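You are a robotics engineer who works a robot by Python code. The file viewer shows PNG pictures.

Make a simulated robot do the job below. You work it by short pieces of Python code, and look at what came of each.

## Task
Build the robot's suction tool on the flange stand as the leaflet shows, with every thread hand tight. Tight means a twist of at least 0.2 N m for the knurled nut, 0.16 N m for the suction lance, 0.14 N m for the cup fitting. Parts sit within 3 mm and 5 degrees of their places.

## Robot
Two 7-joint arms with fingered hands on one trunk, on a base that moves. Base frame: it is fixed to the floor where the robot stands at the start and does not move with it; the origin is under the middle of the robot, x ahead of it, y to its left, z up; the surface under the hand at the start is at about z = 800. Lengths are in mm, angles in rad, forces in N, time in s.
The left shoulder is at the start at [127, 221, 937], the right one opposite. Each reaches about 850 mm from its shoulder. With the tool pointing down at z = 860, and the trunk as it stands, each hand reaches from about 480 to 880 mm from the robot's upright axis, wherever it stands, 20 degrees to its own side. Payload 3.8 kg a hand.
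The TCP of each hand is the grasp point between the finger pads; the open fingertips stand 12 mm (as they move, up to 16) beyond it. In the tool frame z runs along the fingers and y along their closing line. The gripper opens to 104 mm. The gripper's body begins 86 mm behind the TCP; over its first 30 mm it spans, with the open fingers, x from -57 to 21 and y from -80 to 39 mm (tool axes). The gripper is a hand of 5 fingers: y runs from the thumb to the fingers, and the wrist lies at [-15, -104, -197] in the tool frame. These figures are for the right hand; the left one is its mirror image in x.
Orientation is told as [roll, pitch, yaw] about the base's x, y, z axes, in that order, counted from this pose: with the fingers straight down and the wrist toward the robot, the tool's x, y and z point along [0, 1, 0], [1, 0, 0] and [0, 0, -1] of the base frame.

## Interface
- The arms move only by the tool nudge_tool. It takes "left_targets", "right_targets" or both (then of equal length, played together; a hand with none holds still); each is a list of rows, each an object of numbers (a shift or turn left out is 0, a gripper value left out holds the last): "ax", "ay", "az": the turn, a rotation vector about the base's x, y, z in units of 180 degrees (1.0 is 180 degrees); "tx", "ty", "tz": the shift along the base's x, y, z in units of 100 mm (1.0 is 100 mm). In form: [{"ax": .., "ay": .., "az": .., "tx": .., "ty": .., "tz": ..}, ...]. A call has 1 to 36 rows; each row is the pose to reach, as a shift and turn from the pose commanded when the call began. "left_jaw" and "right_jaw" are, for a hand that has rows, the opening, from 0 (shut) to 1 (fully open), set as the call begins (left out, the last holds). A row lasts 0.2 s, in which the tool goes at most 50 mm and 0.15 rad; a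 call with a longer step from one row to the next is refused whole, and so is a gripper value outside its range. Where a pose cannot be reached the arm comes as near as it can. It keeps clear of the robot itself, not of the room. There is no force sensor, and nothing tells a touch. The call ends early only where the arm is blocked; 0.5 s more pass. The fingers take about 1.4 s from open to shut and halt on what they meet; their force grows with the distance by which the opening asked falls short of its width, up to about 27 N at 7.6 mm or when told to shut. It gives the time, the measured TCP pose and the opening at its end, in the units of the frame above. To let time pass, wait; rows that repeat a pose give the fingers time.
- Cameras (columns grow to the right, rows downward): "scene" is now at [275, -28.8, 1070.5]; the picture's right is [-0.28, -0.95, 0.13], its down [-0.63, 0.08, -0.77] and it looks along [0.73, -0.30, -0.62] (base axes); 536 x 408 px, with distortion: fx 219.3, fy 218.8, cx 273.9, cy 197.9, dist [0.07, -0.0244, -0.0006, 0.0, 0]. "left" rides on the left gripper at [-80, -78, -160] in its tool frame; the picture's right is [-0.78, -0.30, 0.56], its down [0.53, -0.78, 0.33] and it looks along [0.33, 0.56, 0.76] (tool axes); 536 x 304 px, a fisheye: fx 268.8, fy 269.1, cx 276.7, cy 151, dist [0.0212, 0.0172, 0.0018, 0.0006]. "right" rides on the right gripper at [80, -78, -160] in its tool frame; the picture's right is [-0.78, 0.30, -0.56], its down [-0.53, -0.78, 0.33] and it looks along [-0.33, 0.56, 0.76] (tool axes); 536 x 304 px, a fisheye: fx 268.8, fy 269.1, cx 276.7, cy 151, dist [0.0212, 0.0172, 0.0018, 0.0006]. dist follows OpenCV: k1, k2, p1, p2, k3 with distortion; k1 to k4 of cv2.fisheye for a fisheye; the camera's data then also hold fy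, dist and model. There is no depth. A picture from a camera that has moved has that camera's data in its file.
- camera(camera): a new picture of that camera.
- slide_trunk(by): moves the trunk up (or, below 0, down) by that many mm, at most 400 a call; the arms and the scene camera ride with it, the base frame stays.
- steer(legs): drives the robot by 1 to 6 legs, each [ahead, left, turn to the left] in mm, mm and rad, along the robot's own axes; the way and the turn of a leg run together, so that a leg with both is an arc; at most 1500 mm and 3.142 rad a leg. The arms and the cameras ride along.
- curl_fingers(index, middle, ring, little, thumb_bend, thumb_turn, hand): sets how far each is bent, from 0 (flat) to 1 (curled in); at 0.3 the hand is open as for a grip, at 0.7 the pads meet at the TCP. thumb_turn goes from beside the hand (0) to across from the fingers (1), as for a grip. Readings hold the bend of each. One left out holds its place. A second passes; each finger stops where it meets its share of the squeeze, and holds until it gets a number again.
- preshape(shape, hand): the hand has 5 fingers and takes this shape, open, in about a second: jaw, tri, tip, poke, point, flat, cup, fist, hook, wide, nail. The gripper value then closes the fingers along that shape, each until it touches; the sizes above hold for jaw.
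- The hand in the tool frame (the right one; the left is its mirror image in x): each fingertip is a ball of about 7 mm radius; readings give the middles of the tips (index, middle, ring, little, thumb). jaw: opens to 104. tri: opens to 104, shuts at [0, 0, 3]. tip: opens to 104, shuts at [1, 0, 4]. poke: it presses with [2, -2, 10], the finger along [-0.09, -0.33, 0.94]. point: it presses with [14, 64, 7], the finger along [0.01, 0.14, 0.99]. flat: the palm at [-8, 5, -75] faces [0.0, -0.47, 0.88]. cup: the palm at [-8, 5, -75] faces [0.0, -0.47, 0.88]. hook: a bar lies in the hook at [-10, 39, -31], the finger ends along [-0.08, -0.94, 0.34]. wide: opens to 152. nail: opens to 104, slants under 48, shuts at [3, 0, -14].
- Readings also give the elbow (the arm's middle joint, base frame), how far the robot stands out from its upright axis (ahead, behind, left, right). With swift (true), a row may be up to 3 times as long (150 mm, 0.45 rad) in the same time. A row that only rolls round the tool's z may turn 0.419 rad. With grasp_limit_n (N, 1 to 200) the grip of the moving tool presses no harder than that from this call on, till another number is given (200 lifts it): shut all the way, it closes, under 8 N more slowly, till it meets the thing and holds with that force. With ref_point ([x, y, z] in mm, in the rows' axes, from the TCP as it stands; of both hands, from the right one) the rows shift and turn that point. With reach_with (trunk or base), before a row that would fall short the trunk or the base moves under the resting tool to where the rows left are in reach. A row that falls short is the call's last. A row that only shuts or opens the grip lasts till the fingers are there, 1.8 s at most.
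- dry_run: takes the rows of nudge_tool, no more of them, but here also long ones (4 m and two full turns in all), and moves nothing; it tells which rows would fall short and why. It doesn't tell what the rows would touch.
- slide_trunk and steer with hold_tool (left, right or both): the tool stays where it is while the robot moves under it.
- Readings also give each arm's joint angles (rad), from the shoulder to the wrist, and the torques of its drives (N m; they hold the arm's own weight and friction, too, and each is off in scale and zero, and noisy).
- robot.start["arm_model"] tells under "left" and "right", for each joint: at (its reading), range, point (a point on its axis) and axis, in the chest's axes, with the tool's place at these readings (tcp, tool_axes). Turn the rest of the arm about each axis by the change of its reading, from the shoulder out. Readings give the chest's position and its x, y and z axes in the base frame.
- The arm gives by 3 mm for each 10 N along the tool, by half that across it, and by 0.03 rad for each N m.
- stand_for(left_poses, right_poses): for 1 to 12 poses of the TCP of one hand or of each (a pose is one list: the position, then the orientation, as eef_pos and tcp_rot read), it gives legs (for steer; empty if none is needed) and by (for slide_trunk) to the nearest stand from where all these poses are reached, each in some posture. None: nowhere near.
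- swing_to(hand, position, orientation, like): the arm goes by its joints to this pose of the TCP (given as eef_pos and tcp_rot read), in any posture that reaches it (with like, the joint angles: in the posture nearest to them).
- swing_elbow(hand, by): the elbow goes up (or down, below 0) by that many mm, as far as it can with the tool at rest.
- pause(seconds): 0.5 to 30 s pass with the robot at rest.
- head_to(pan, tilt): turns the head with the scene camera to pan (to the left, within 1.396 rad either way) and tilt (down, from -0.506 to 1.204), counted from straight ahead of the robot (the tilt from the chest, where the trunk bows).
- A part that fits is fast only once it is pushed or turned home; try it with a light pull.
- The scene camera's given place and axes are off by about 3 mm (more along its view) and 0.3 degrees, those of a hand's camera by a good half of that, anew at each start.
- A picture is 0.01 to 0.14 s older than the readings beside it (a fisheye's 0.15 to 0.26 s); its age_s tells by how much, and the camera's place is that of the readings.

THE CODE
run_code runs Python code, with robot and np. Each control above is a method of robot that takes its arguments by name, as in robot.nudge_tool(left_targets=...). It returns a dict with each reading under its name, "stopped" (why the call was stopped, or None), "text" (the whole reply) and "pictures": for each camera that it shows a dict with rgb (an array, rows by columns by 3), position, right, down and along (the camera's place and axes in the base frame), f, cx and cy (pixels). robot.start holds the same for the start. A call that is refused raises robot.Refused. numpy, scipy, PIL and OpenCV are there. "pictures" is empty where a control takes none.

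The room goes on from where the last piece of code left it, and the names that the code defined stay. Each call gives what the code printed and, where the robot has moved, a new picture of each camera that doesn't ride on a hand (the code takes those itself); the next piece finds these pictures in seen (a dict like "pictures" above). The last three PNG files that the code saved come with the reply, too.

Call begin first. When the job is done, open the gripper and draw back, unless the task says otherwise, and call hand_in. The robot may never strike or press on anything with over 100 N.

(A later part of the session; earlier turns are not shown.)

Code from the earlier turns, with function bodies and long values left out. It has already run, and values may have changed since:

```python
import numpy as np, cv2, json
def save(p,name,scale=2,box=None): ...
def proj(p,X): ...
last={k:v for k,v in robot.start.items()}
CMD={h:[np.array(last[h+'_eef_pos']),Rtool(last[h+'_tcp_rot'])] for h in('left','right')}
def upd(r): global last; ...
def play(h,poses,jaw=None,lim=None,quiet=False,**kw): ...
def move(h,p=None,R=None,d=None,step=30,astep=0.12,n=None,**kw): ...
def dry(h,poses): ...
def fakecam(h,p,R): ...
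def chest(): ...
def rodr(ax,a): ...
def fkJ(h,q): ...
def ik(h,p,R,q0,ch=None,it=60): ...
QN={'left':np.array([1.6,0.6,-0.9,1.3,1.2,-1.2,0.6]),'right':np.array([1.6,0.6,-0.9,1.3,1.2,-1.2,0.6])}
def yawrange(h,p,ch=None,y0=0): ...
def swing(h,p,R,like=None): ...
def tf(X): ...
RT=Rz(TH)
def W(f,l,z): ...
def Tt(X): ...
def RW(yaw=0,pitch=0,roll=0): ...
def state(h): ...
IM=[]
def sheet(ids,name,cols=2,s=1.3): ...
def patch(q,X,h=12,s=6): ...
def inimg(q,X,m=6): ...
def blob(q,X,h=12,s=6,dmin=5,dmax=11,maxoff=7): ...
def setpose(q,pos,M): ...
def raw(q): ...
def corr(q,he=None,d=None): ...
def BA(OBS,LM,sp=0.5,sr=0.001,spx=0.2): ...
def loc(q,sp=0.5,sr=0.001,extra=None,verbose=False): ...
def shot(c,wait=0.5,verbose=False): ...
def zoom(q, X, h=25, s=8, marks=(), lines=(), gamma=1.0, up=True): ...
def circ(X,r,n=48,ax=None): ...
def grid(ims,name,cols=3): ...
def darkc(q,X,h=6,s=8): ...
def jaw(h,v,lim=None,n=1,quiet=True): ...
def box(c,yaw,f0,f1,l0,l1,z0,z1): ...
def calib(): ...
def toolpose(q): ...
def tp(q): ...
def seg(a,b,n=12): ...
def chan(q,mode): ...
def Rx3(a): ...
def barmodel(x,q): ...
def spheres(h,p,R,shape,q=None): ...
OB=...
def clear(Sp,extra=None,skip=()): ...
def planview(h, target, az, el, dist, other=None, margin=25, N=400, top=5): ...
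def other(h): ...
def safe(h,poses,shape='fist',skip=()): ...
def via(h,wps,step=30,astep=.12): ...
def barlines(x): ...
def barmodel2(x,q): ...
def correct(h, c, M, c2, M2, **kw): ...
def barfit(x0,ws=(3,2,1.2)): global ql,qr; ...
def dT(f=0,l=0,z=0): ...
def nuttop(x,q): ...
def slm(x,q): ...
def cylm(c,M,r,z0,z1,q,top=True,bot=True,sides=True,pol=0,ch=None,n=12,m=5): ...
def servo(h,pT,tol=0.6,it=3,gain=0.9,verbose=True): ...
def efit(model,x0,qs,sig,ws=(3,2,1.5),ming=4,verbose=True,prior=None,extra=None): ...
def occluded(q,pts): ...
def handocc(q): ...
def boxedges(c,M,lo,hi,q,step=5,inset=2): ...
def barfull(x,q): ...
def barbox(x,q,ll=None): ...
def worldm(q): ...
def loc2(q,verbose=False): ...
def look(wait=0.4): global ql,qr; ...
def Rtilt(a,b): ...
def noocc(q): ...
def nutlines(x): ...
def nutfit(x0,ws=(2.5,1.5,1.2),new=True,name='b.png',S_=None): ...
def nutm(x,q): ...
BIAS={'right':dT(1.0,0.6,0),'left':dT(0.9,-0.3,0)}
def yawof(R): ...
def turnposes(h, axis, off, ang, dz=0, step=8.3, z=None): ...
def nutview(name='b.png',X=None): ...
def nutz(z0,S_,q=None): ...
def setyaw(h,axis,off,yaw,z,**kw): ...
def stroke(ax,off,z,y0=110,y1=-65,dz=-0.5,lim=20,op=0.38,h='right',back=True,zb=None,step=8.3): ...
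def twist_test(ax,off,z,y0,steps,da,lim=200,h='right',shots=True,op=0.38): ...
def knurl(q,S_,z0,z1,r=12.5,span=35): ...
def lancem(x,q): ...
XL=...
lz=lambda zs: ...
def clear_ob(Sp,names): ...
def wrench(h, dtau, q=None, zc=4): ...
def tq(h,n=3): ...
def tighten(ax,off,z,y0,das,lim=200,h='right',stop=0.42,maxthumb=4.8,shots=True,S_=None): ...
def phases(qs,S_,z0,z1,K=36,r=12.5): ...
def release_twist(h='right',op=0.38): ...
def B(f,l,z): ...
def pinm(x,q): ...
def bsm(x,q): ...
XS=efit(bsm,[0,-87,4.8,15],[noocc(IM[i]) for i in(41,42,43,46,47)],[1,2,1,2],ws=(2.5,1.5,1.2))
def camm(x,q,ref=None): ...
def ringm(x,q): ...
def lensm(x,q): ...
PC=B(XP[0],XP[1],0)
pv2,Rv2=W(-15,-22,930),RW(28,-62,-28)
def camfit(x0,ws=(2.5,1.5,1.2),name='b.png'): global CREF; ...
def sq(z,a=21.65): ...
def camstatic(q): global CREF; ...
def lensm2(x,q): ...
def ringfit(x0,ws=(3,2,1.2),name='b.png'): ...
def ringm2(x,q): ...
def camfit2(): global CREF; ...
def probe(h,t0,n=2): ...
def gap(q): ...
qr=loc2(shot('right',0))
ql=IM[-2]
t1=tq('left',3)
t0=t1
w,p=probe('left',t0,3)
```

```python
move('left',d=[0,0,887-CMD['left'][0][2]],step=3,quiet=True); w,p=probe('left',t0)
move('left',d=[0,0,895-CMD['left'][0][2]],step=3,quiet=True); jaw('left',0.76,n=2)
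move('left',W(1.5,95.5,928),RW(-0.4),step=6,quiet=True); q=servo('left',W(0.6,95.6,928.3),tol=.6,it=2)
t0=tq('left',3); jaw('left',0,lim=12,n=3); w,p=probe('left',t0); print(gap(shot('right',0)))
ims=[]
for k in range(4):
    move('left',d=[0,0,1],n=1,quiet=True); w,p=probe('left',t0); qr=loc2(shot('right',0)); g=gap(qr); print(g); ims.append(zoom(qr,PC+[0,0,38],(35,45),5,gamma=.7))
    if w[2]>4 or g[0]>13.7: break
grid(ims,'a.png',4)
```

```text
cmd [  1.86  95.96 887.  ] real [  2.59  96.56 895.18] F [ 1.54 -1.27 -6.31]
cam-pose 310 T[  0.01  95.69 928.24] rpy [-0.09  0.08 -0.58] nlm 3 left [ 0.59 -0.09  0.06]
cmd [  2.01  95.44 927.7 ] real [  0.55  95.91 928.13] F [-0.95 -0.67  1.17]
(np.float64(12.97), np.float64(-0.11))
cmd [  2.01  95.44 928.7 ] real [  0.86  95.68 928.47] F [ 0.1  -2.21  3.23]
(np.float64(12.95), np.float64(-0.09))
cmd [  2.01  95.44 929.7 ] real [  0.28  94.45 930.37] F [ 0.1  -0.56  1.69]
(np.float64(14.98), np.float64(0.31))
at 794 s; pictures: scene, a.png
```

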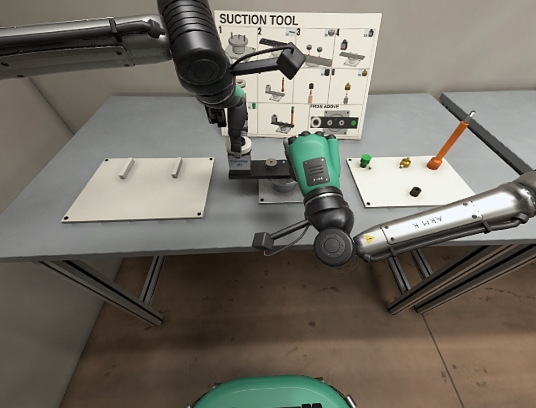

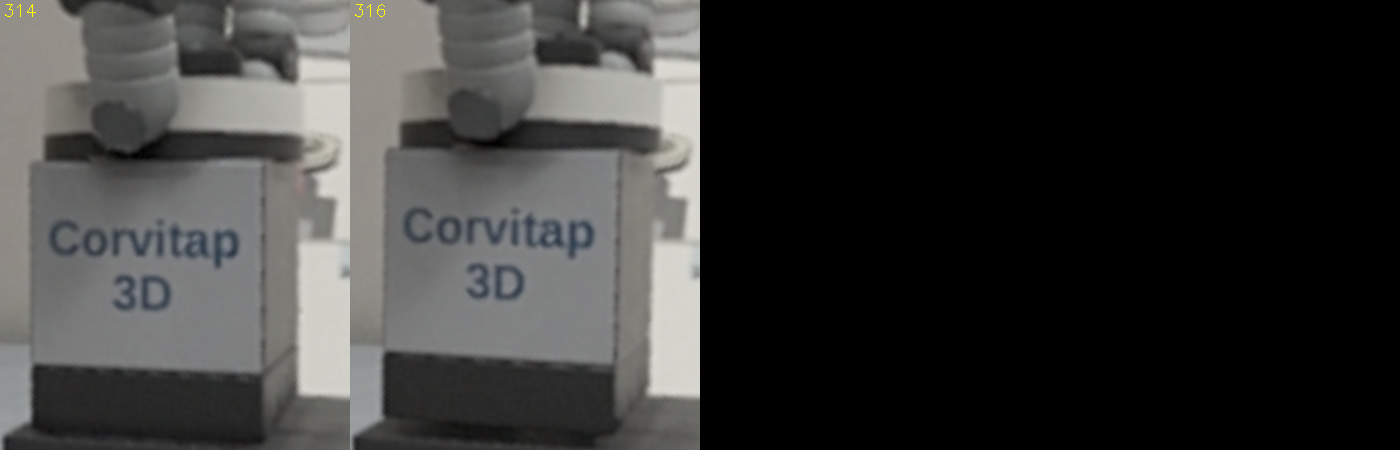

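```python
move('left',d=dT(0,0.5,926-CMD['left'][0][2]),n=4,quiet=True,jaw=0,lim=200); move('left',d=[0,0,-8],n=4,quiet=True); w,p=probe('left',t0)
move('left',d=[0,0,8],n=3,quiet=True); jaw('left',0.76,n=2); print(gap(shot('right')))
move('left',W(1.8,95.5,901),RW(-0.5),step=5,quiet=True); q=servo('left',W(1.2,95.7,901),tol=.6,it=1)
t0=tq('left',3); jaw('left',0,lim=20,n=3); print(last['left_fingertips']); w,p=probe('left',t0)
move('left',d=[0,0,-10],n=5,quiet=True); w,p=probe('left',t0); print(gap(shot('right',0)))
move('left',d=[0,0,9],n=4,quiet=True); w,p=probe('left',t0)
for k in range(4):
    move('left',d=[0,0,1],n=1,quiet=True); w,p=probe('left',t0); g=gap(shot('right',0)); print(g)
    if w[2]>4.2 or g[0]>13.7: break
```

```text
cmd [  2.01  95.94 918.  ] real [  1.16  96.51 926.89] F [  0.69  -1.69 -11.95]
(np.float64(12.93), np.float64(-0.09))
cam-pose 320 T[  1.12  95.25 901.3 ] rpy [-0.11  0.03 -0.58] nlm 2 left [ 0.08  0.45 -0.3 ]
[[-7.5, 25.1, 4.1], [8.4, 25.3, 3.9], [23.4, -6.7, -62.1], [35.8, -6.6, -68.4], [0.0, -27.5, 2.4]]
cmd [  2.49  95.01 899.68] real [  1.77  94.89 901.02] F [-0.74  0.52  0.89]
cmd [  2.49  95.01 889.68] real [  1.89  94.9  900.39] F [ -1.13   0.47 -15.09]
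(np.float64(15.23), np.float64(-0.14))
cmd [  2.49  95.01 898.68] real [  1.93  95.06 901.02] F [-2.31  0.46 -2.08]
cmd [  2.49  95.01 899.68] real [  1.97  94.95 900.92] F [-3.12  0.62 -0.57]
(np.float64(12.9), np.float64(-0.17))
cmd [  2.49  95.01 900.68] real [  1.93  94.98 900.96] F [-2.45  0.34 -1.36]
(np.float64(12.89), np.float64(-0.15))
cmd [  2.49  95.01 901.68] real [  1.59  95.5  901.6 ] F [-2.51 -0.04  0.53]
(np.float64(12.92), np.float64(-0.15))
cmd [  2.49  95.01 902.68] real [  1.94  95.45 901.53] F [-0.59  0.13  3.26]
(np.float64(12.9), np.float64(-0.16))
at 813 s; pictures: scene
```

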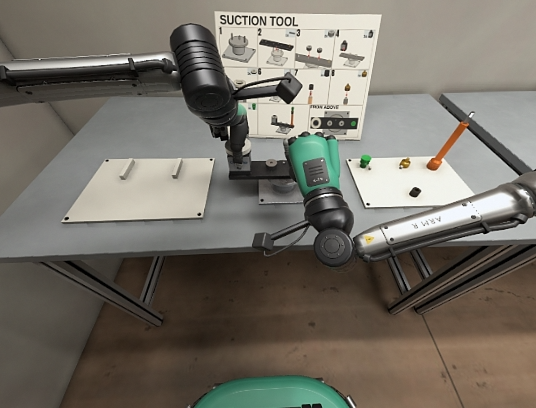

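```python
move('left',d=[0,0,1.2],n=1,quiet=True); w,p=probe('left',t0,3); print(gap(shot('right',0)))
move('left',d=[0,0,893-CMD['left'][0][2]],step=3,quiet=True); w,p=probe('left',t0)
move('left',d=[0,0,900-CMD['left'][0][2]],step=3,quiet=True); jaw('left',0.78,n=2)
move('left',d=[0,0,70],step=10,quiet=True)
look(); print(gap(qr)); x=efit(ringm2,[0.3,95.6,915.5,0,0],[ql,qr],[3,3,3,3,3]); camfit2()
grid([zoom(q,PC+[0,0,38],(45,55),6,gamma=.7) for q in(qr,ql)],'a.png',2)
```

```text
cmd [  2.49  95.01 903.88] real [  1.94  95.29 901.65] F [-1.2   0.45  6.25]
(np.float64(12.92), np.float64(-0.17))
cmd [  2.49  95.01 893.  ] real [  2.5   94.84 900.53] F [ 1.19 -1.43 -9.9 ]
(np.float64(12.96), np.float64(-0.06))
fit [  0.47  95.65 915.9    0.57   0.25] sd [0.08 0.06 0.09 0.19 0.28] n 142 med px 0.29
fit [  0.13  95.09 866.25  -1.3    0.11  -0.33] sd [0.13 0.08 0.07 0.17 0.18 0.17] n 120 med px 0.28
at 822 s; pictures: scene, a.png
```

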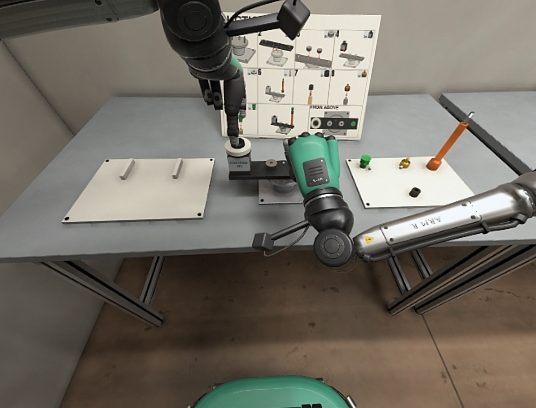

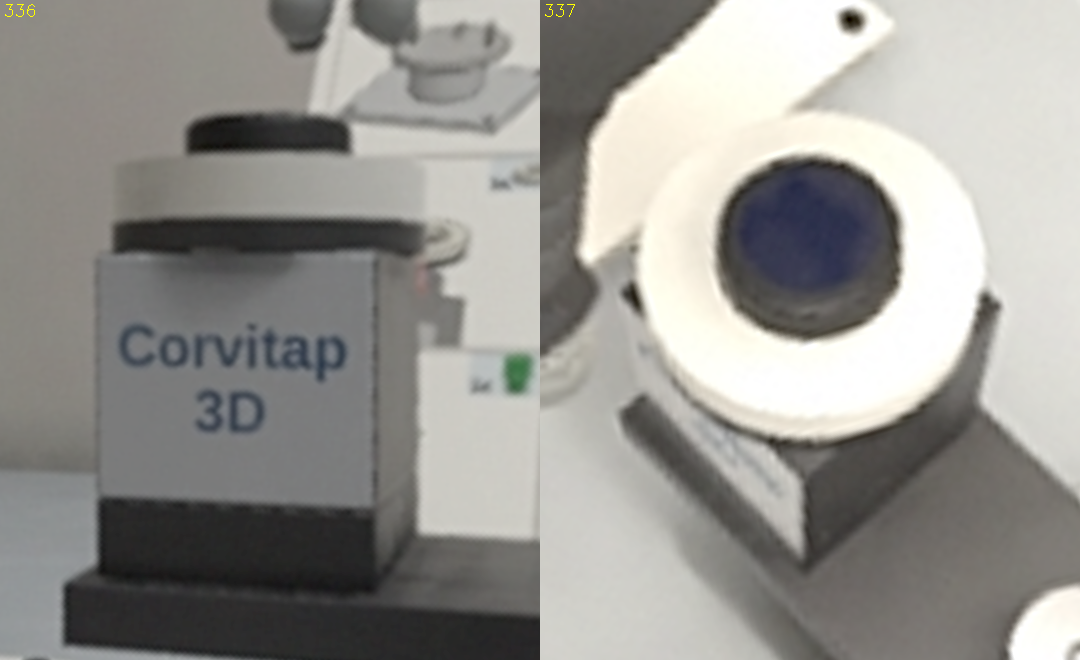

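```python
OB['cam']=[(PC+[0,0,z],33) for z in(22,50)]
move('left',W(-20,200,1010),RW(0),quiet=True)
ps=via('right',[(W(-25,-50,975),Rv2),(W(-30,-110,1000),RW(25,-35,-15)),(W(0,-280,1020),RW(20))]); c=safe('right',ps); play('right',ps)
upd(robot.preshape(shape='fist',hand='left'))
PS=B(XS[0],XS[1],0); print(Tt(PS))
sw=[]
for y in range(-70,121,30):
    p_=PS+[0,0,115]; qq,e=ik('right',p_,RW(y),QN['right']); sw.append(spheres('right',p_,RW(y),'tri',qq if e<2 else None))
OB['lance2']=[(PS+[0,0,z],14) for z in range(10,160,15)]
V=planview('left',PS+[0,0,25],-15,8,210,np.vstack(sw),N=3000,margin=22)
```

```text
clear [54, 76, 84, 92, 100, 108, 117, 127, 141, 157, 141, 119, 99] ikerr 4 q [ 2.56  1.24 -2.04  1.71  1.77 -1.14  0.1 ]
right T[  -1.71 -280.82 1020.1 ] rpy [-0.2 -0.1 20.2] err [-1.71 -0.82  0.1 ] rot [-0.14 -0.11  0.19] w 0.0 t 826.8
[ -1.65 -88.42 865.3 ]
1.38 T [-25.33  20.79 930.87] rpy [ 52. -36. -47.] clr 30 uv [373.  75.] az/el/d [-14.   6. 217.] q [ 1.49  0.45 -1.59  2.16 -0.29 -1.57  0.85]
1.42 T [-38.    28.37 960.33] rpy [ 62. -34. -52.] clr 33 uv [396.  65.] az/el/d [-15.   8. 230.] q [ 1.58  0.45 -1.63  2.22 -0.28 -1.65  0.75]
1.44 T [-26.95  34.54 952.68] rpy [ 52. -43. -48.] clr 32 uv [417.  79.] az/el/d [-17.   9. 222.] q [ 1.45  0.52 -1.55  2.22 -0.4  -1.54  0.9 ]
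1.45 T [-46.58  46.32 921.5 ] rpy [ 10. -61.  -6.] clr 24 uv [451. 119.] az/el/d [-12.   8. 226.] q [ 1.19  0.49 -1.53  2.19 -0.76 -1.68  1.36]
1.47 T [-26.83  35.67 975.08] rpy [ 61. -60. -56.] clr 38 uv [474. 118.] az/el/d [-17.   6. 211.] q [ 1.29  0.54 -1.53  2.18 -0.82 -1.45  1.06]
at 828 s; pictures: scene
```

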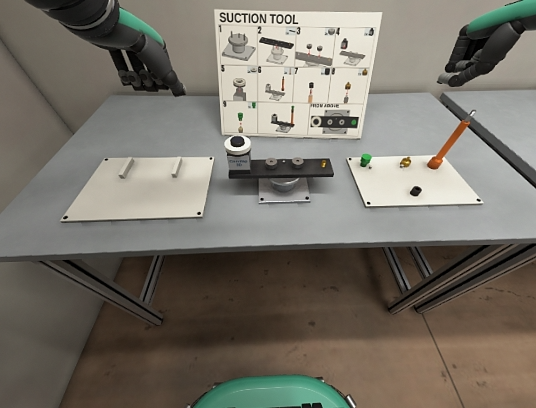

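```python
SW=np.vstack(sw)
for T_,rpy in [((-50,30,940),(10,-68,-8)),((-55,25,955),(20,-72,-18)),((-45,25,965),(35,-72,-33)),((-60,20,960),(0,-75,0)),((-40,25,975),(55,-68,-52))]:
    p_=W(*T_); R_=RW(rpy[2],rpy[1],rpy[0]); q=fakecam('left',p_,R_); qq,e=ik('left',p_,R_,QN['left'])
    print(T_,rpy,'cam',Tt(q['position']).round(),'uv',proj(q,[PS+[0,0,z] for z in(-10,60,130,170)]).round().tolist(),'clr',round(clear(spheres('left',p_,R_,'fist',qq),SW)),round(e),qq)
```

```text
(-50, 30, 940) (10, -68, -8) cam [-226.  -54.  922.] uv [[474.0, 196.0], [426.0, 124.0], [373.0, 59.0], [344.0, 28.0]] clr 38 0 [ 1.16  0.45 -1.53  2.16 -0.9  -1.63  1.37]
(-55, 25, 955) (20, -72, -18) cam [-230.  -56.  919.] uv [[482.0, 211.0], [432.0, 142.0], [378.0, 80.0], [349.0, 50.0]] clr 50 0 [ 1.17  0.45 -1.54  2.15 -0.98 -1.61  1.34]
(-45, 25, 965) (35, -72, -33) cam [-219.  -51.  917.] uv [[495.0, 211.0], [437.0, 142.0], [377.0, 82.0], [345.0, 54.0]] clr 46 0 [ 1.18  0.47 -1.52  2.15 -0.98 -1.54  1.29]
(-60, 20, 960) (0, -75, 0) cam [-235.  -61.  927.] uv [[475.0, 241.0], [435.0, 168.0], [390.0, 100.0], [365.0, 67.0]] clr 56 0 [ 1.12  0.43 -1.52  2.14 -1.06 -1.6   1.42]
(-40, 25, 975) (55, -68, -52) cam [-213.  -43.  913.] uv [[509.0, 192.0], [439.0, 132.0], [370.0, 81.0], [335.0, 58.0]] clr 47 0 [ 1.23  0.5  -1.53  2.16 -0.96 -1.49  1.18]
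at 828 s; pictures: none, as the robot has not moved
```

```python
plv,Rlv=W(-50,30,945),RW(-10,-70,12)
ps=via('left',[(W(-50,130,1030),RW(-5,-40,6)),(W(-55,40,1010),Rlv),(plv,Rlv)]); c=safe('left',ps,skip=('lance2',)); print(dry('left',ps)[:160])
if c>25: play('left',ps)
upd(robot.preshape(shape='tri',hand='right'))
Rg=RW(20); pg=W(XL[0],XL[1],925)
move('right',pg+[0,0,70],Rg,jaw=0.4,quiet=True)
q=shot('right',verbose=True); q['occ']=handocc(q)
def lancem2(x,q):
    c=W(x[0],x[1],0)
    return cylm(c,RT,12.3,809,825,q,top=False,ch=(1,0,-1))+cylm(c,RT,7,850,930,q,top=False,bot=False,m=16,ch=(1,0,-1))
x=efit(lancem2,XL[:2],[q,noocc(IM[45])],[2,2],ws=(2,1.2))
ql=loc2(shot('left',0),True); save(ql,'a.png',2); save(q,'b.png',2)
```

```text
clear [105, 102, 100, 99, 99, 99, 91, 84, 79, 76, 75, 61, 49, 40] ikerr 0 q [ 1.79  0.32 -2.04  2.15 -0.48 -1.98  1.79]
every row is in reach
left fingertips at the last pose, as now bent (base frame): [[617.0, -116.0, 958.0], [622.0, -100.0, 958.0], [622.0, -84.0, 957.0], [623.0
left T[-51.74  30.89 943.5 ] rpy [ 11.6 -69.8  -9.5] err [-1.74  0.89 -1.5 ] rot [-0.1   0.18  0.11] w 95.9 t 831.8
loc ['sBR', 'rFL', 'rBL'] [-0.99 -0.58 -0.41] [-0.07  0.05  0.07] res 0.13
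fit [  51.19 -391.15] sd [0.18 0.08] n 103 med px 0.11
fit [-0.34  0.4   0.15 -0.1   0.01 -0.02] sd [0.23 0.22 0.18 0.04 0.04 0.05] n 115 med px 0.1
at 835 s; pictures: scene, a.png, b.png
```

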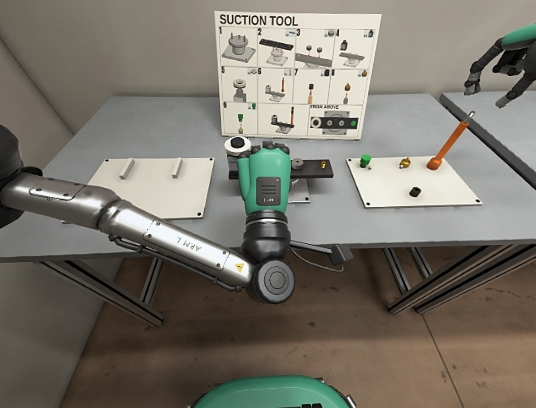

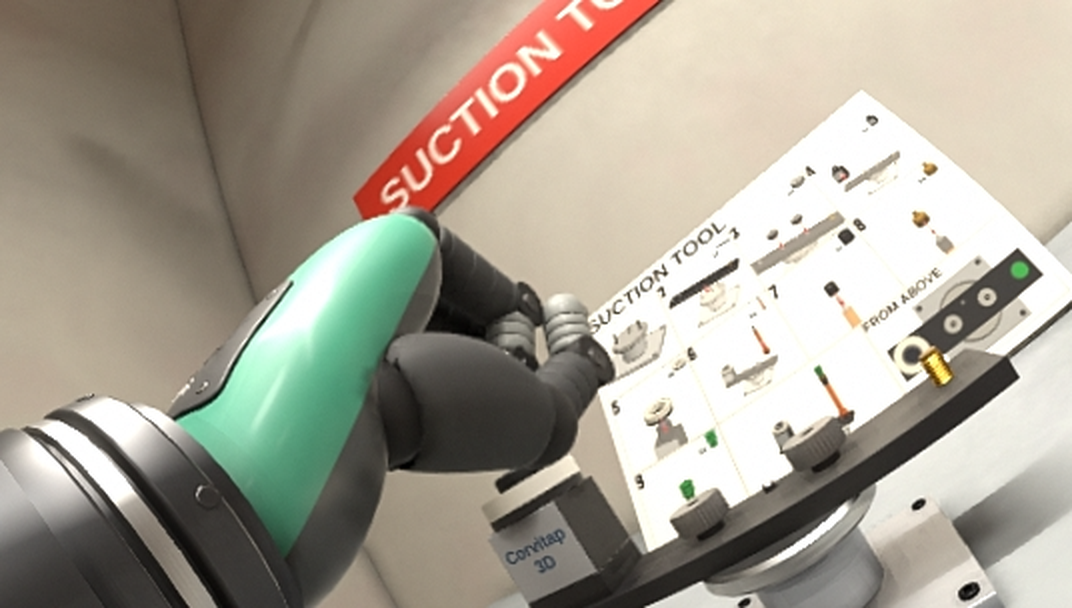

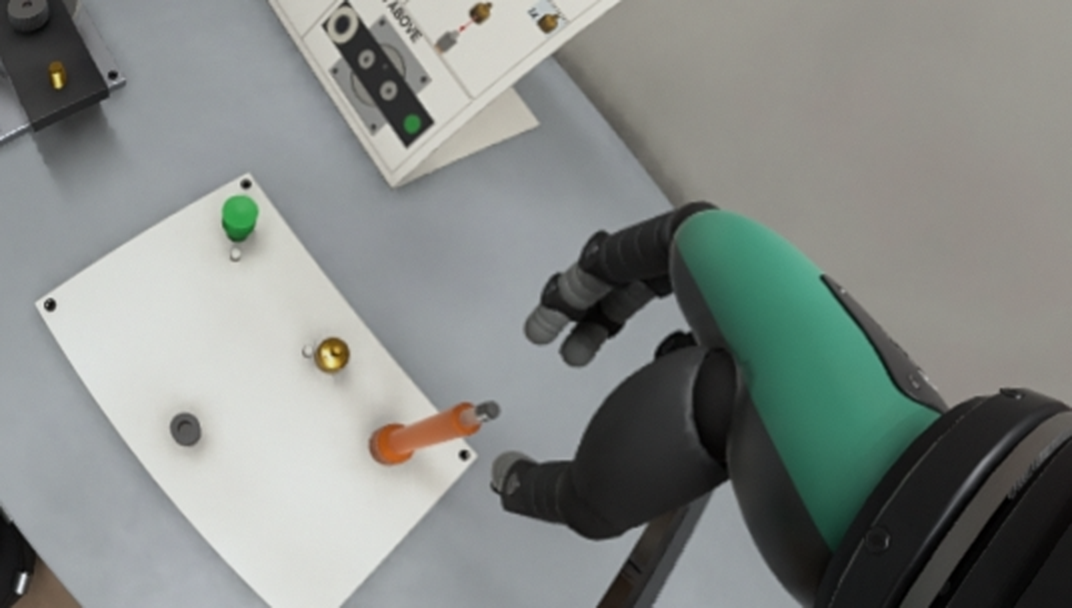

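```python
XL[:2]=x; OFFL=np.array([-0.5,1.0,0])
pg=W(XL[0],XL[1],925)-Rg@OFFL
move('right',pg+[0,0,40],step=12,quiet=True); q=servo('right',pg+[0,0,40],tol=.9,it=1)
move('right',d=[0,0,-40],step=8,quiet=True); q=servo('right',pg,tol=.6,it=2)
jaw('right',0.22,n=1); jaw('right',0,lim=7,n=3); print(last['right_fingertips'],last['right_grip_width'])
jaw('right',0,lim=18,n=2); print(last['right_fingertips'],last['right_grip_width'])
q=shot('right',verbose=True); q['occ']=handocc(q); print(tp(q))
LD=dict(rb=12.3,hb=18,rt=7.0)
def lanm(x,q):
    c=W(*x[:3]); M=Rtilt(x[3],x[4]); ch=(1,0,-1)
    return cylm(c,M,LD['rb'],0,LD['hb'],q,top=False,ch=ch,pol=0,m=6)+cylm(c,M,LD['rt'],32,104,q,top=False,bot=False,m=24,ch=ch)
x=efit(lanm,[XL[0],XL[1],808.2,0,0],[q],[.5,.5,.1,2,2],ws=(2,1.2))
grid([zoom(q,W(XL[0],XL[1],890),(45,60),7,gamma=.7,lines=[m[0] for m in lanm(x,q)])],'a.png',1)
```

```text
cam-pose 341 T[  50.69 -391.18  964.97] rpy [-0.17  0.04 20.18] nlm 3 left [-0.62  0.16  0.03]
cam-pose 343 T[  49.59 -390.81  924.79] rpy [-0.19 -0.02 20.16] nlm 2 left [ 0.49 -0.21  0.21]
[[9.1, 10.9, 3.8], [-8.4, 8.6, 4.8], [-25.3, -7.7, -57.9], [-35.7, -8.1, -64.1], [0.2, -14.1, 3.0]] 9.3
[[9.5, 10.1, 4.3], [-10.2, 2.0, 1.5], [-25.6, -5.9, -63.0], [-37.6, -5.4, -69.9], [-0.1, -11.2, 2.3]] 4.8
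loc ['rFL', 'rBL'] [ 0.02  0.21 -0.06] [ 0.01 -0.01  0.04] res 0.06
cam-pose 344 T[  49.66 -390.79  925.34] rpy [-0.16 -0.1  20.16] nlm 2
fit [  51.38 -391.28  808.2    -1.28   -0.71] sd [0.16 0.12 0.1  0.23 0.59] n 59 med px 0.11
at 845 s; pictures: scene, a.png
```

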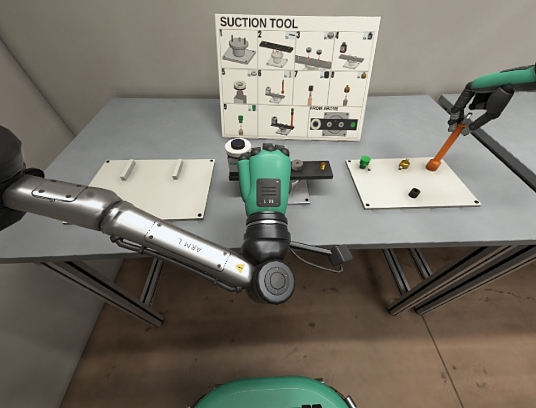

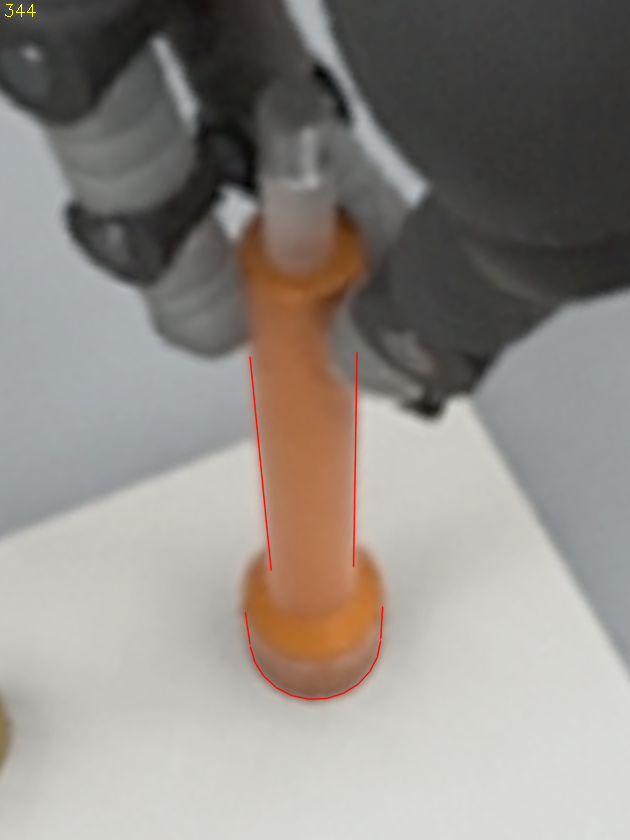

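```python
jaw('right',0.25,n=2); q=shot('right'); q['occ']=handocc(q); x=efit(lanm,[XL[0],XL[1],808.2,0,0],[q],[.5,.5,.1,.3,.3],ws=(2,1.2))
pg=W(x[0],x[1],925)-Rg@np.array([-0.3,0.5,0]); q=servo('right',pg,tol=.5,it=2)
jaw('right',0,lim=7,n=3); print(last['right_fingertips'],last['right_grip_width']); jaw('right',0,lim=9,n=2); print(last['right_fingertips'],last['right_grip_width'])
move('right',d=[0,0,6],n=3,quiet=True)
q=shot('right',verbose=True); q['occ']=handocc(q); print(tp(q),last['right_fingertips'])
x=efit(lanm,[x[0],x[1],814,0,0],[q],[1,1,1,2,2],ws=(2,1.2))
grid([zoom(q,W(XL[0],XL[1],890),(45,60),7,gamma=.7,lines=[m[0] for m in lanm(x,q)])],'a.png',1)
```

```text
fit [  50.16 -391.61  808.2    -0.24   -0.54] sd [0.15 0.11 0.1  0.22 0.45] n 68 med px 0.1
cam-pose 348 T[  49.92 -390.96  925.38] rpy [-0.2  -0.02 20.17] nlm 2 left [-0.33 -0.54 -0.38]
[[9.5, 10.0, 3.8], [-8.9, 8.6, 2.5], [-25.5, -7.1, -60.9], [-36.4, -8.2, -66.7], [0.2, -12.7, 2.7]] 7.9
[[9.5, 10.0, 3.8], [-8.9, 8.6, 2.5], [-24.9, -4.7, -65.6], [-37.3, -6.7, -69.3], [0.2, -12.7, 2.7]] 8.0
loc ['rFL', 'rBL'] [ 1.04 -0.07 -0.56] [-0.02 -0.05  0.01] res 0.14
cam-pose 349 T[  48.84 -391.66  932.04] rpy [-0.17 -0.09 20.17] nlm 2 [[8.6, 9.8, 4.1], [-8.9, 8.6, 2.5], [-25.0, -3.9, -66.0], [-37.2, -4.9, -70.6], [-0.6, -13.0, 2.5]]
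fit [  50.28 -392.06  814.09    0.01   -0.5 ] sd [0.32 0.17 0.9  0.28 0.63] n 61 med px 0.08
at 854 s; pictures: scene, a.png
```

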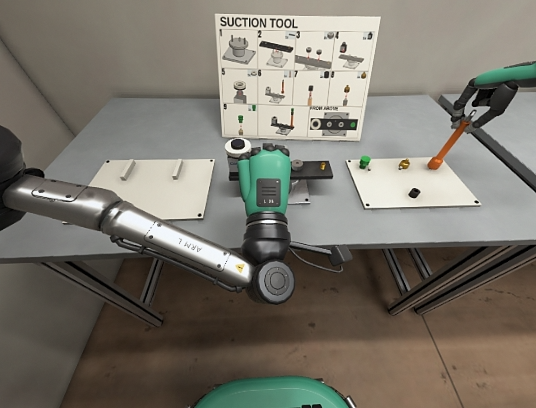

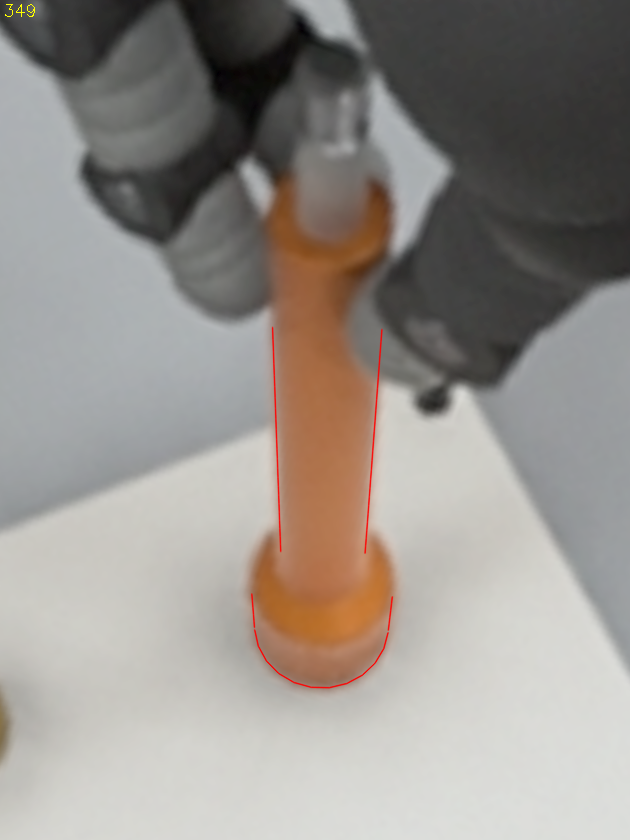

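```python
move('right',d=[0,0,18],step=5,quiet=True); q=shot('right'); q['occ']=handocc(q); x=efit(lanm,[x[0],x[1],832,0,0],[q],[2,2,1,2,2],ws=(3,2,1.2)); print(last['right_fingertips'])
move('right',d=[0,0,65],step=13,quiet=True)
del OB['lance']
Rs=RW(75); p1=np.r_[(PS+BIAS['right']-Rs@OFFL)[:2],1015]
ps=via('right',[(p1,Rs)],step=14); c=safe('right',ps,'tri',skip=('lance2',)); print(dry('right',ps)[:100])
if c>20:
    play('right',ps); move('right',d=[0,0,-7],step=4,quiet=True)
    def lanfit(x0,ws=(3,2,1.2),name='b.png',sig=(3,3,3,3,3),new=True):
        if new: look()
        x=efit(lanm,x0,[ql,qr],sig,ws=ws); c=W(*x[:3]); print('rel stud',RT.T@(c-PS),tp(qr),'tips',np.array(last['right_fingertips'])[[0,1,4]].ravel())
        if name: grid([zoom(q,PS+[0,0,70],(40,85),5,gamma=.8,lines=[m[0] for m in lanm(x,q)]) for q in(ql,qr)]+[zoom(ql,PS+[0,0,25],(20,42.5),10,gamma=.8,lines=[m[0] for m in lanm(x,ql)])],name,3)
        return x
    x=lanfit([*Tt(PS)[:2],891,0,0],ws=(5,3,2,1.2))
```

```text
fit [  49.11 -395.26  831.77   -1.65   -0.13] sd [0.35 0.2  0.98 0.25 0.64] n 60 med px 0.12
[[8.6, 9.8, 4.1], [-8.9, 8.6, 2.5], [-25.0, -3.9, -66.0], [-37.2, -4.9, -70.6], [-0.6, -13.0, 2.5]]
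clear [160, 160, 160, 160, 160, 160, 160, 160, 160, 160, 160, 155, 146, 138, 132, 126, 121, 118, 115, 115, 109, 98] ikerr 0 q [ 2.27  0.82 -1.81  1.48  2.28 -1.2  -0.72]
every row is in reach
right fingertips at the last pose, as now bent (base frame): [[667.0, -246.0, 
right T[  -2.77  -90.41 1013.8 ] rpy [-0.1 -0.2 74.9] err [-1.38 -1.75 -1.2 ] rot [ 0.15 -0.1  -0.15] w 5.1 t 861.6
fit [ -4.1  -92.85 888.84  -0.92   0.44] sd [0.13 0.08 0.1  0.07 0.13] n 129 med px 0.19
rel stud [-2.45 -4.43 23.54] cam-pose 351 T[  -4.06  -90.89 1005.99] rpy [-0.02 -0.02 74.66] nlm 4 tips [  8.6   9.8   4.1  -9.2   8.8   4.7  -0.2 -12.9   3.2]
at 863 s; pictures: scene, b.png
```

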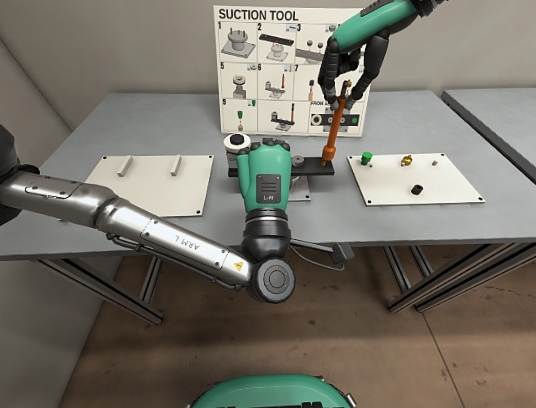

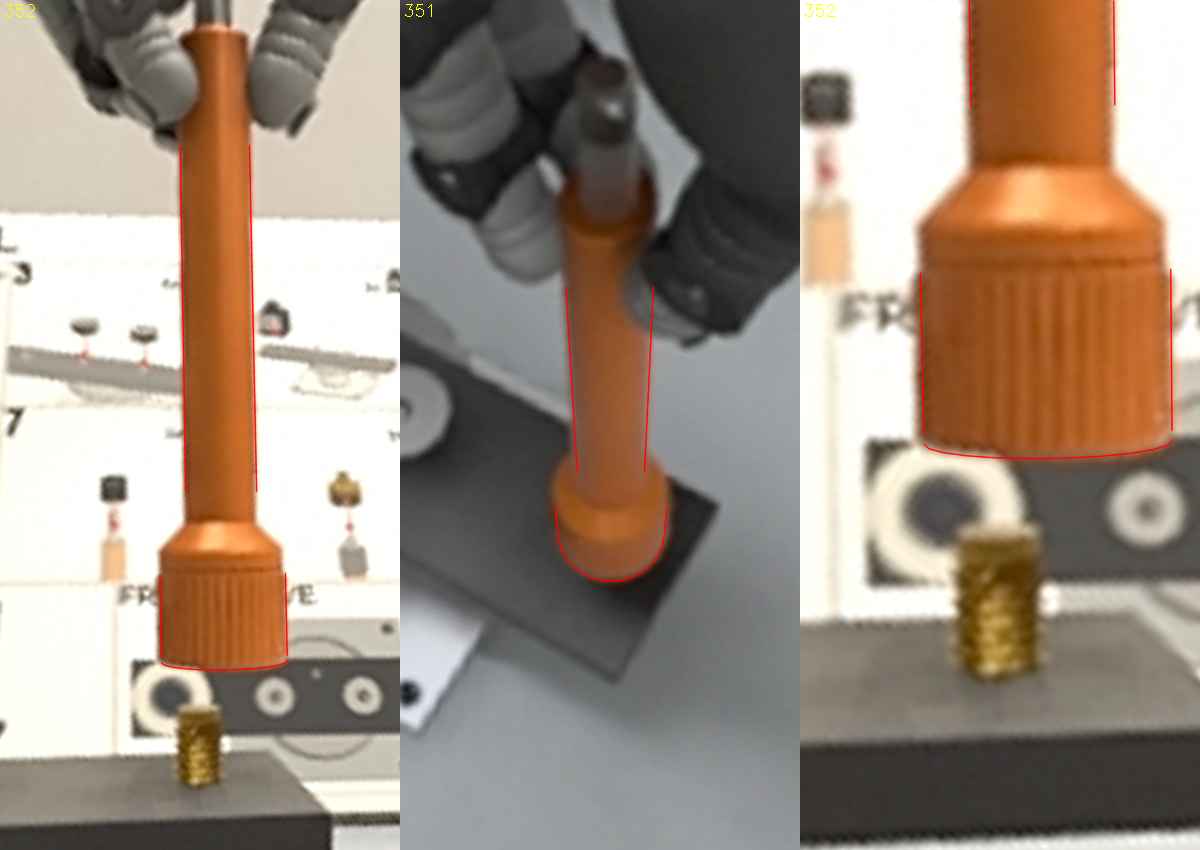

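```python
print(efit(lambda x,q:bsm(np.r_[x,4.4,14],q),XS[:2],[noocc(IM[i]) for i in(339,352,41,43,47)] ,[1,1],ws=(2,1.2)),XS)
print(efit(lambda x,q:bsm(np.r_[XS[0],x[0],4.4,x[1]],q),[XS[1],14],[noocc(IM[352])] ,[1,1],ws=(2,1.2)))
correct('right',W(*x[:3]),Rtilt(*x[3:]),PS+[0,0,17],Rtilt(0,0),n=5,quiet=True)
x=lanfit([*Tt(PS)[:2],882,0,0])
for k in range(3):
    e=(PS-W(*x[:3]))*[1,1,0]
    if np.linalg.norm(e)<0.5: break
    move('right',d=e*.9,n=1,quiet=True); x=lanfit(x)
```

```text
fit [ -0.25 -87.02] sd [0.07 0.05] n 113 med px 0.33
[ -0.25 -87.02] [ -0.17 -87.01   4.39  13.8 ]
fit [-86.99  14.12] sd [0.12 0.11] n 24 med px 0.26
[-86.99  14.12]
fit [ -0.14 -89.28 884.15  -0.06  -0.15] sd [0.14 0.08 0.12 0.07 0.14] n 129 med px 0.2
rel stud [ 1.51 -0.86 18.85] cam-pose 353 T[  -1.36  -89.15 1000.87] rpy [-0.3  -1.15 74.63] nlm 3 tips [  8.6   9.8   4.1  -9.2   8.8   4.7   0.  -12.8   2.7]
fit [ -1.75 -88.32 883.68  -0.05  -0.15] sd [0.15 0.08 0.11 0.07 0.15] n 125 med px 0.18
rel stud [-0.1   0.1  18.38] cam-pose 355 T[  -2.88  -88.18 1000.2 ] rpy [-0.32 -1.15 74.62] nlm 4 tips [  8.6   9.8   4.1  -9.2   8.8   4.7   0.  -12.8   2.7]
at 866 s; pictures: scene, b.png
```

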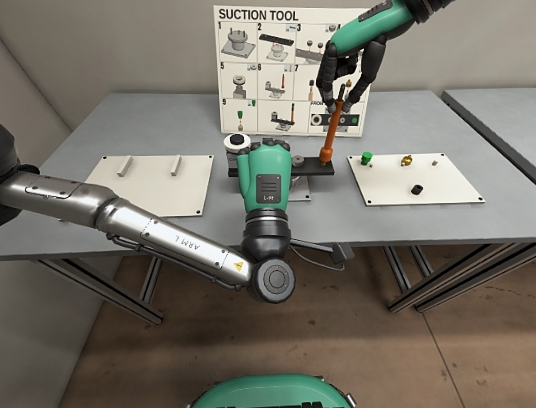

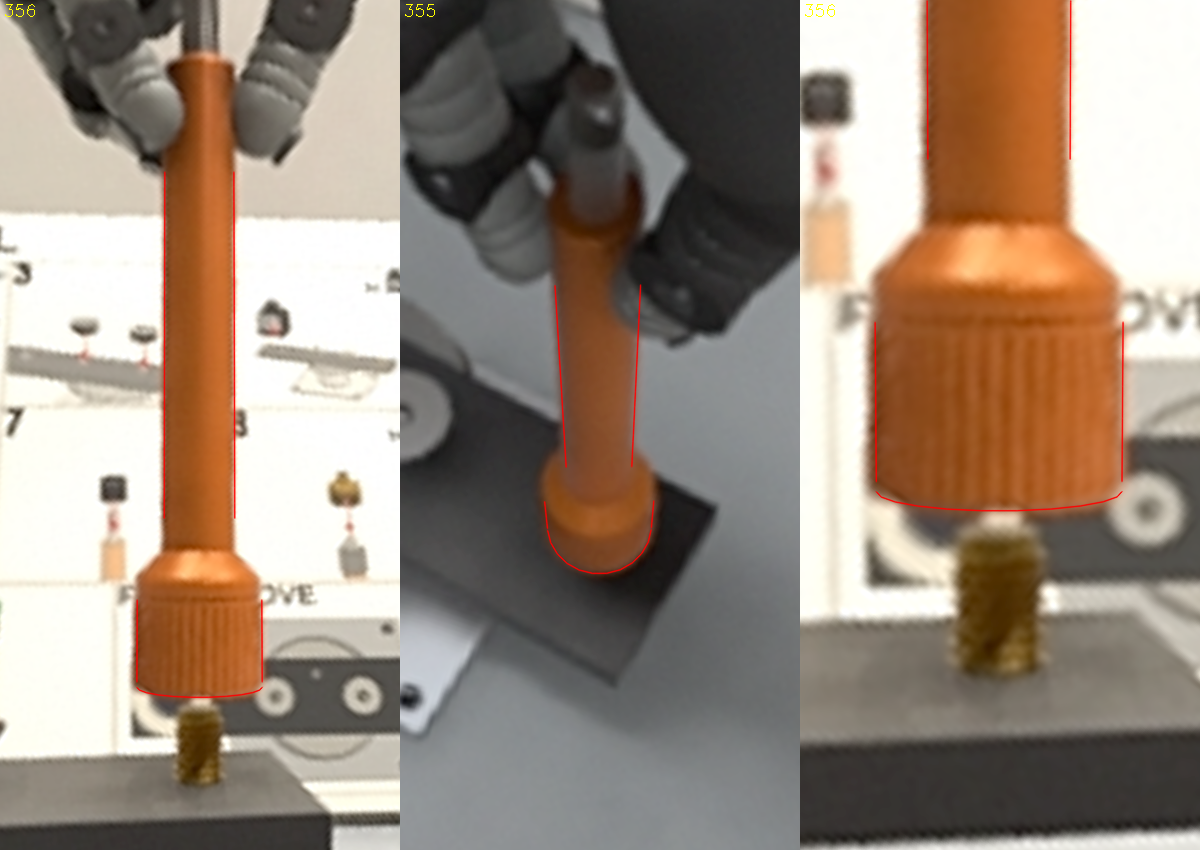

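```python
t0=tq('right',3)
move('right',d=[0,0,-2.2],n=2,quiet=True); x=lanfit(x-[0,0,2.2,0,0],name=None)
e=(PS-W(*x[:3]))*[1,1,0]
if np.linalg.norm(e)>0.6: move('right',d=e*.8,n=1,quiet=True); x=lanfit(x,name=None)
for dz in(-3,-3,-3,-2,-2,-2):
    zp=x[2]; move('right',d=[0,0,dz],n=3,quiet=True); x=lanfit(x+[0,0,dz*.8,0,0]); w=wrench('right',tq('right',2)-t0); print('   F',w[:3],CMD['right'][0][2])
    if w[5]>2.5: break
```

```text
fit [ -1.97 -88.55 880.71  -0.08  -0.2 ] sd [0.14 0.08 0.13 0.08 0.14] n 126 med px 0.19
rel stud [-0.32 -0.13 15.41] cam-pose 357 T[ -3.29 -88.45 997.52] rpy [-0.33 -1.14 74.64] nlm 3 tips [  8.6   9.8   4.1  -9.2   8.8   4.7   0.  -12.8   2.7]
fit [ -1.42 -88.51 878.54   0.02  -0.3 ] sd [0.13 0.09 0.11 0.08 0.13] n 132 med px 0.19
rel stud [ 0.23 -0.09 13.24] cam-pose 359 T[ -2.75 -88.39 995.63] rpy [-0.38 -1.11 74.73] nlm 4 tips [  8.6   9.8   4.1  -9.2   8.8   4.7   0.  -12.8   2.7]
   F [-0.19 -0.01  0.37] 996.3292059743441
fit [ -2.35 -88.72 876.23  -0.2    0.1 ] sd [0.15 0.09 0.12 0.08 0.15] n 127 med px 0.24
rel stud [-0.7  -0.3  10.93] cam-pose 361 T[ -2.82 -88.   992.17] rpy [-0.25 -1.13 74.64] nlm 4 tips [  8.5   7.9   3.9  -9.4   7.9   3.8  -0.9 -13.4   3.8]
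   F [-0.14  0.19  0.1 ] 993.3292059743441
fit [ -1.44 -88.76 871.76  -0.07   0.07] sd [0.14 0.08 0.11 0.07 0.14] n 119 med px 0.18
rel stud [ 0.21 -0.34  6.46] cam-pose 363 T[ -2.2  -87.77 989.48] rpy [-0.26 -1.23 74.72] nlm 1 tips [  8.    9.1   4.5  -8.7   8.5   3.2   0.2 -12.7   3.4]
   F [-1.74 -0.65 -2.23] 990.3292059743441
fit [ -1.54 -88.69 871.77  -0.31   0.1 ] sd [0.14 0.08 0.11 0.09 0.15] n 127 med px 0.21
rel stud [ 0.11 -0.27  6.47] cam-pose 365 T[ -2.44 -87.29 989.33] rpy [-0.35 -1.21 74.65] nlm 3 tips [  7.4   8.6   3.8  -8.7   8.5   3.2   0.2 -12.7   3.4]
   F [-2.06  0.26 -4.73] 988.3292059743441
at 875 s; pictures: scene, b.png
```

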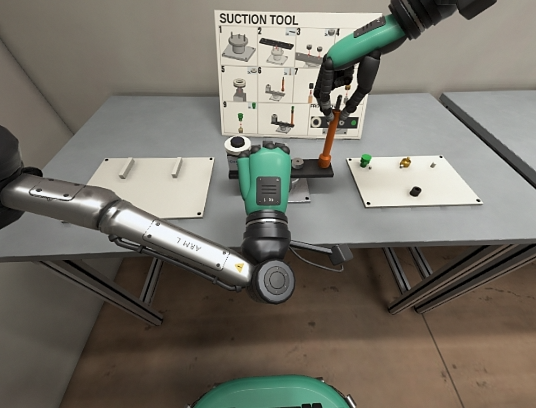

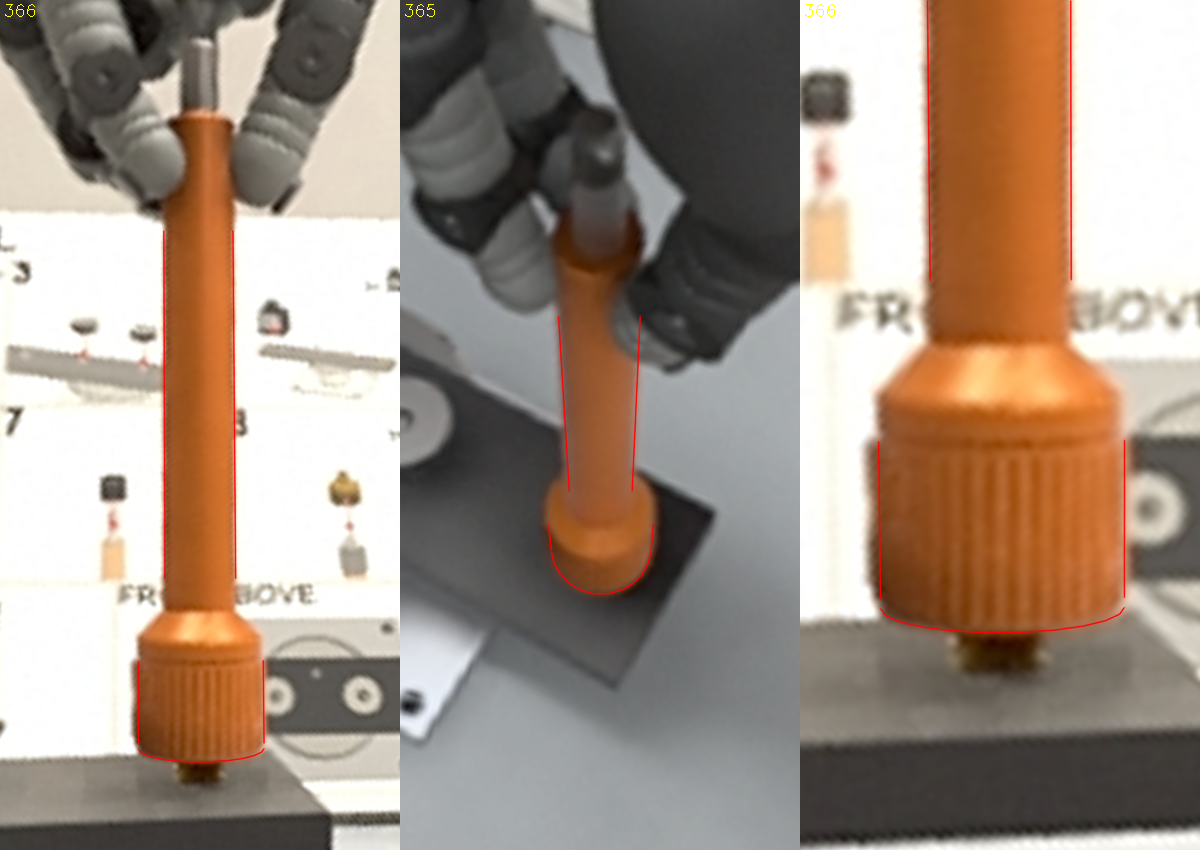

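```python
print(Tt(CMD['right'][0]))
AXP=np.r_[PS[:2],0]
ps=turnposes('right',AXP,[-1.2,-0.5,3],-140,dz=-0.3); c=safe('right',ps,'tri',skip=('lance2',)); print(dry('right',ps)[:150])
if c>20:
    play('right',ps); x=lanfit(x-[0,0,.5,0,0]); print(last['right_joint angles'])
```

```text
[ -1.2  -85.36 988.33]
clear [88, 89, 89, 89, 89, 90, 90, 90, 89, 86, 83, 81, 79, 78, 78, 78, 79] ikerr 0 q [ 2.65  0.26 -2.3   1.58  1.83 -1.57  2.09]
every row is in reach
right fingertips at the last pose, as now bent (base frame): [[678.0, -266.0, 984.0], [661.0, -267.0, 985.0], [644.0, -255.0, 10
right T[ -1.91 -88.31 988.9 ] rpy [ -0.1  -1.3 -65.2] err [-2.54 -0.6   0.87] rot [-0.26 -0.2  -0.18] w 7.8 t 879.1
fit [ -1.3  -88.71 871.12  -0.14  -0.09] sd [0.1  0.1  0.11 0.1  0.09] n 130 med px 0.27
rel stud [ 0.35 -0.29  5.82] cam-pose 367 T[ -1.13 -90.43 985.79] rpy [ -0.08  -1.32 -64.31] nlm 0 tips [  8.8   7.8   3.   -8.7   8.5   3.2   0.6 -14.2   2.8]
[2.531, 0.342, -2.14, 1.587, 1.686, -1.695, 2.126]
at 880 s; pictures: scene, b.png
```

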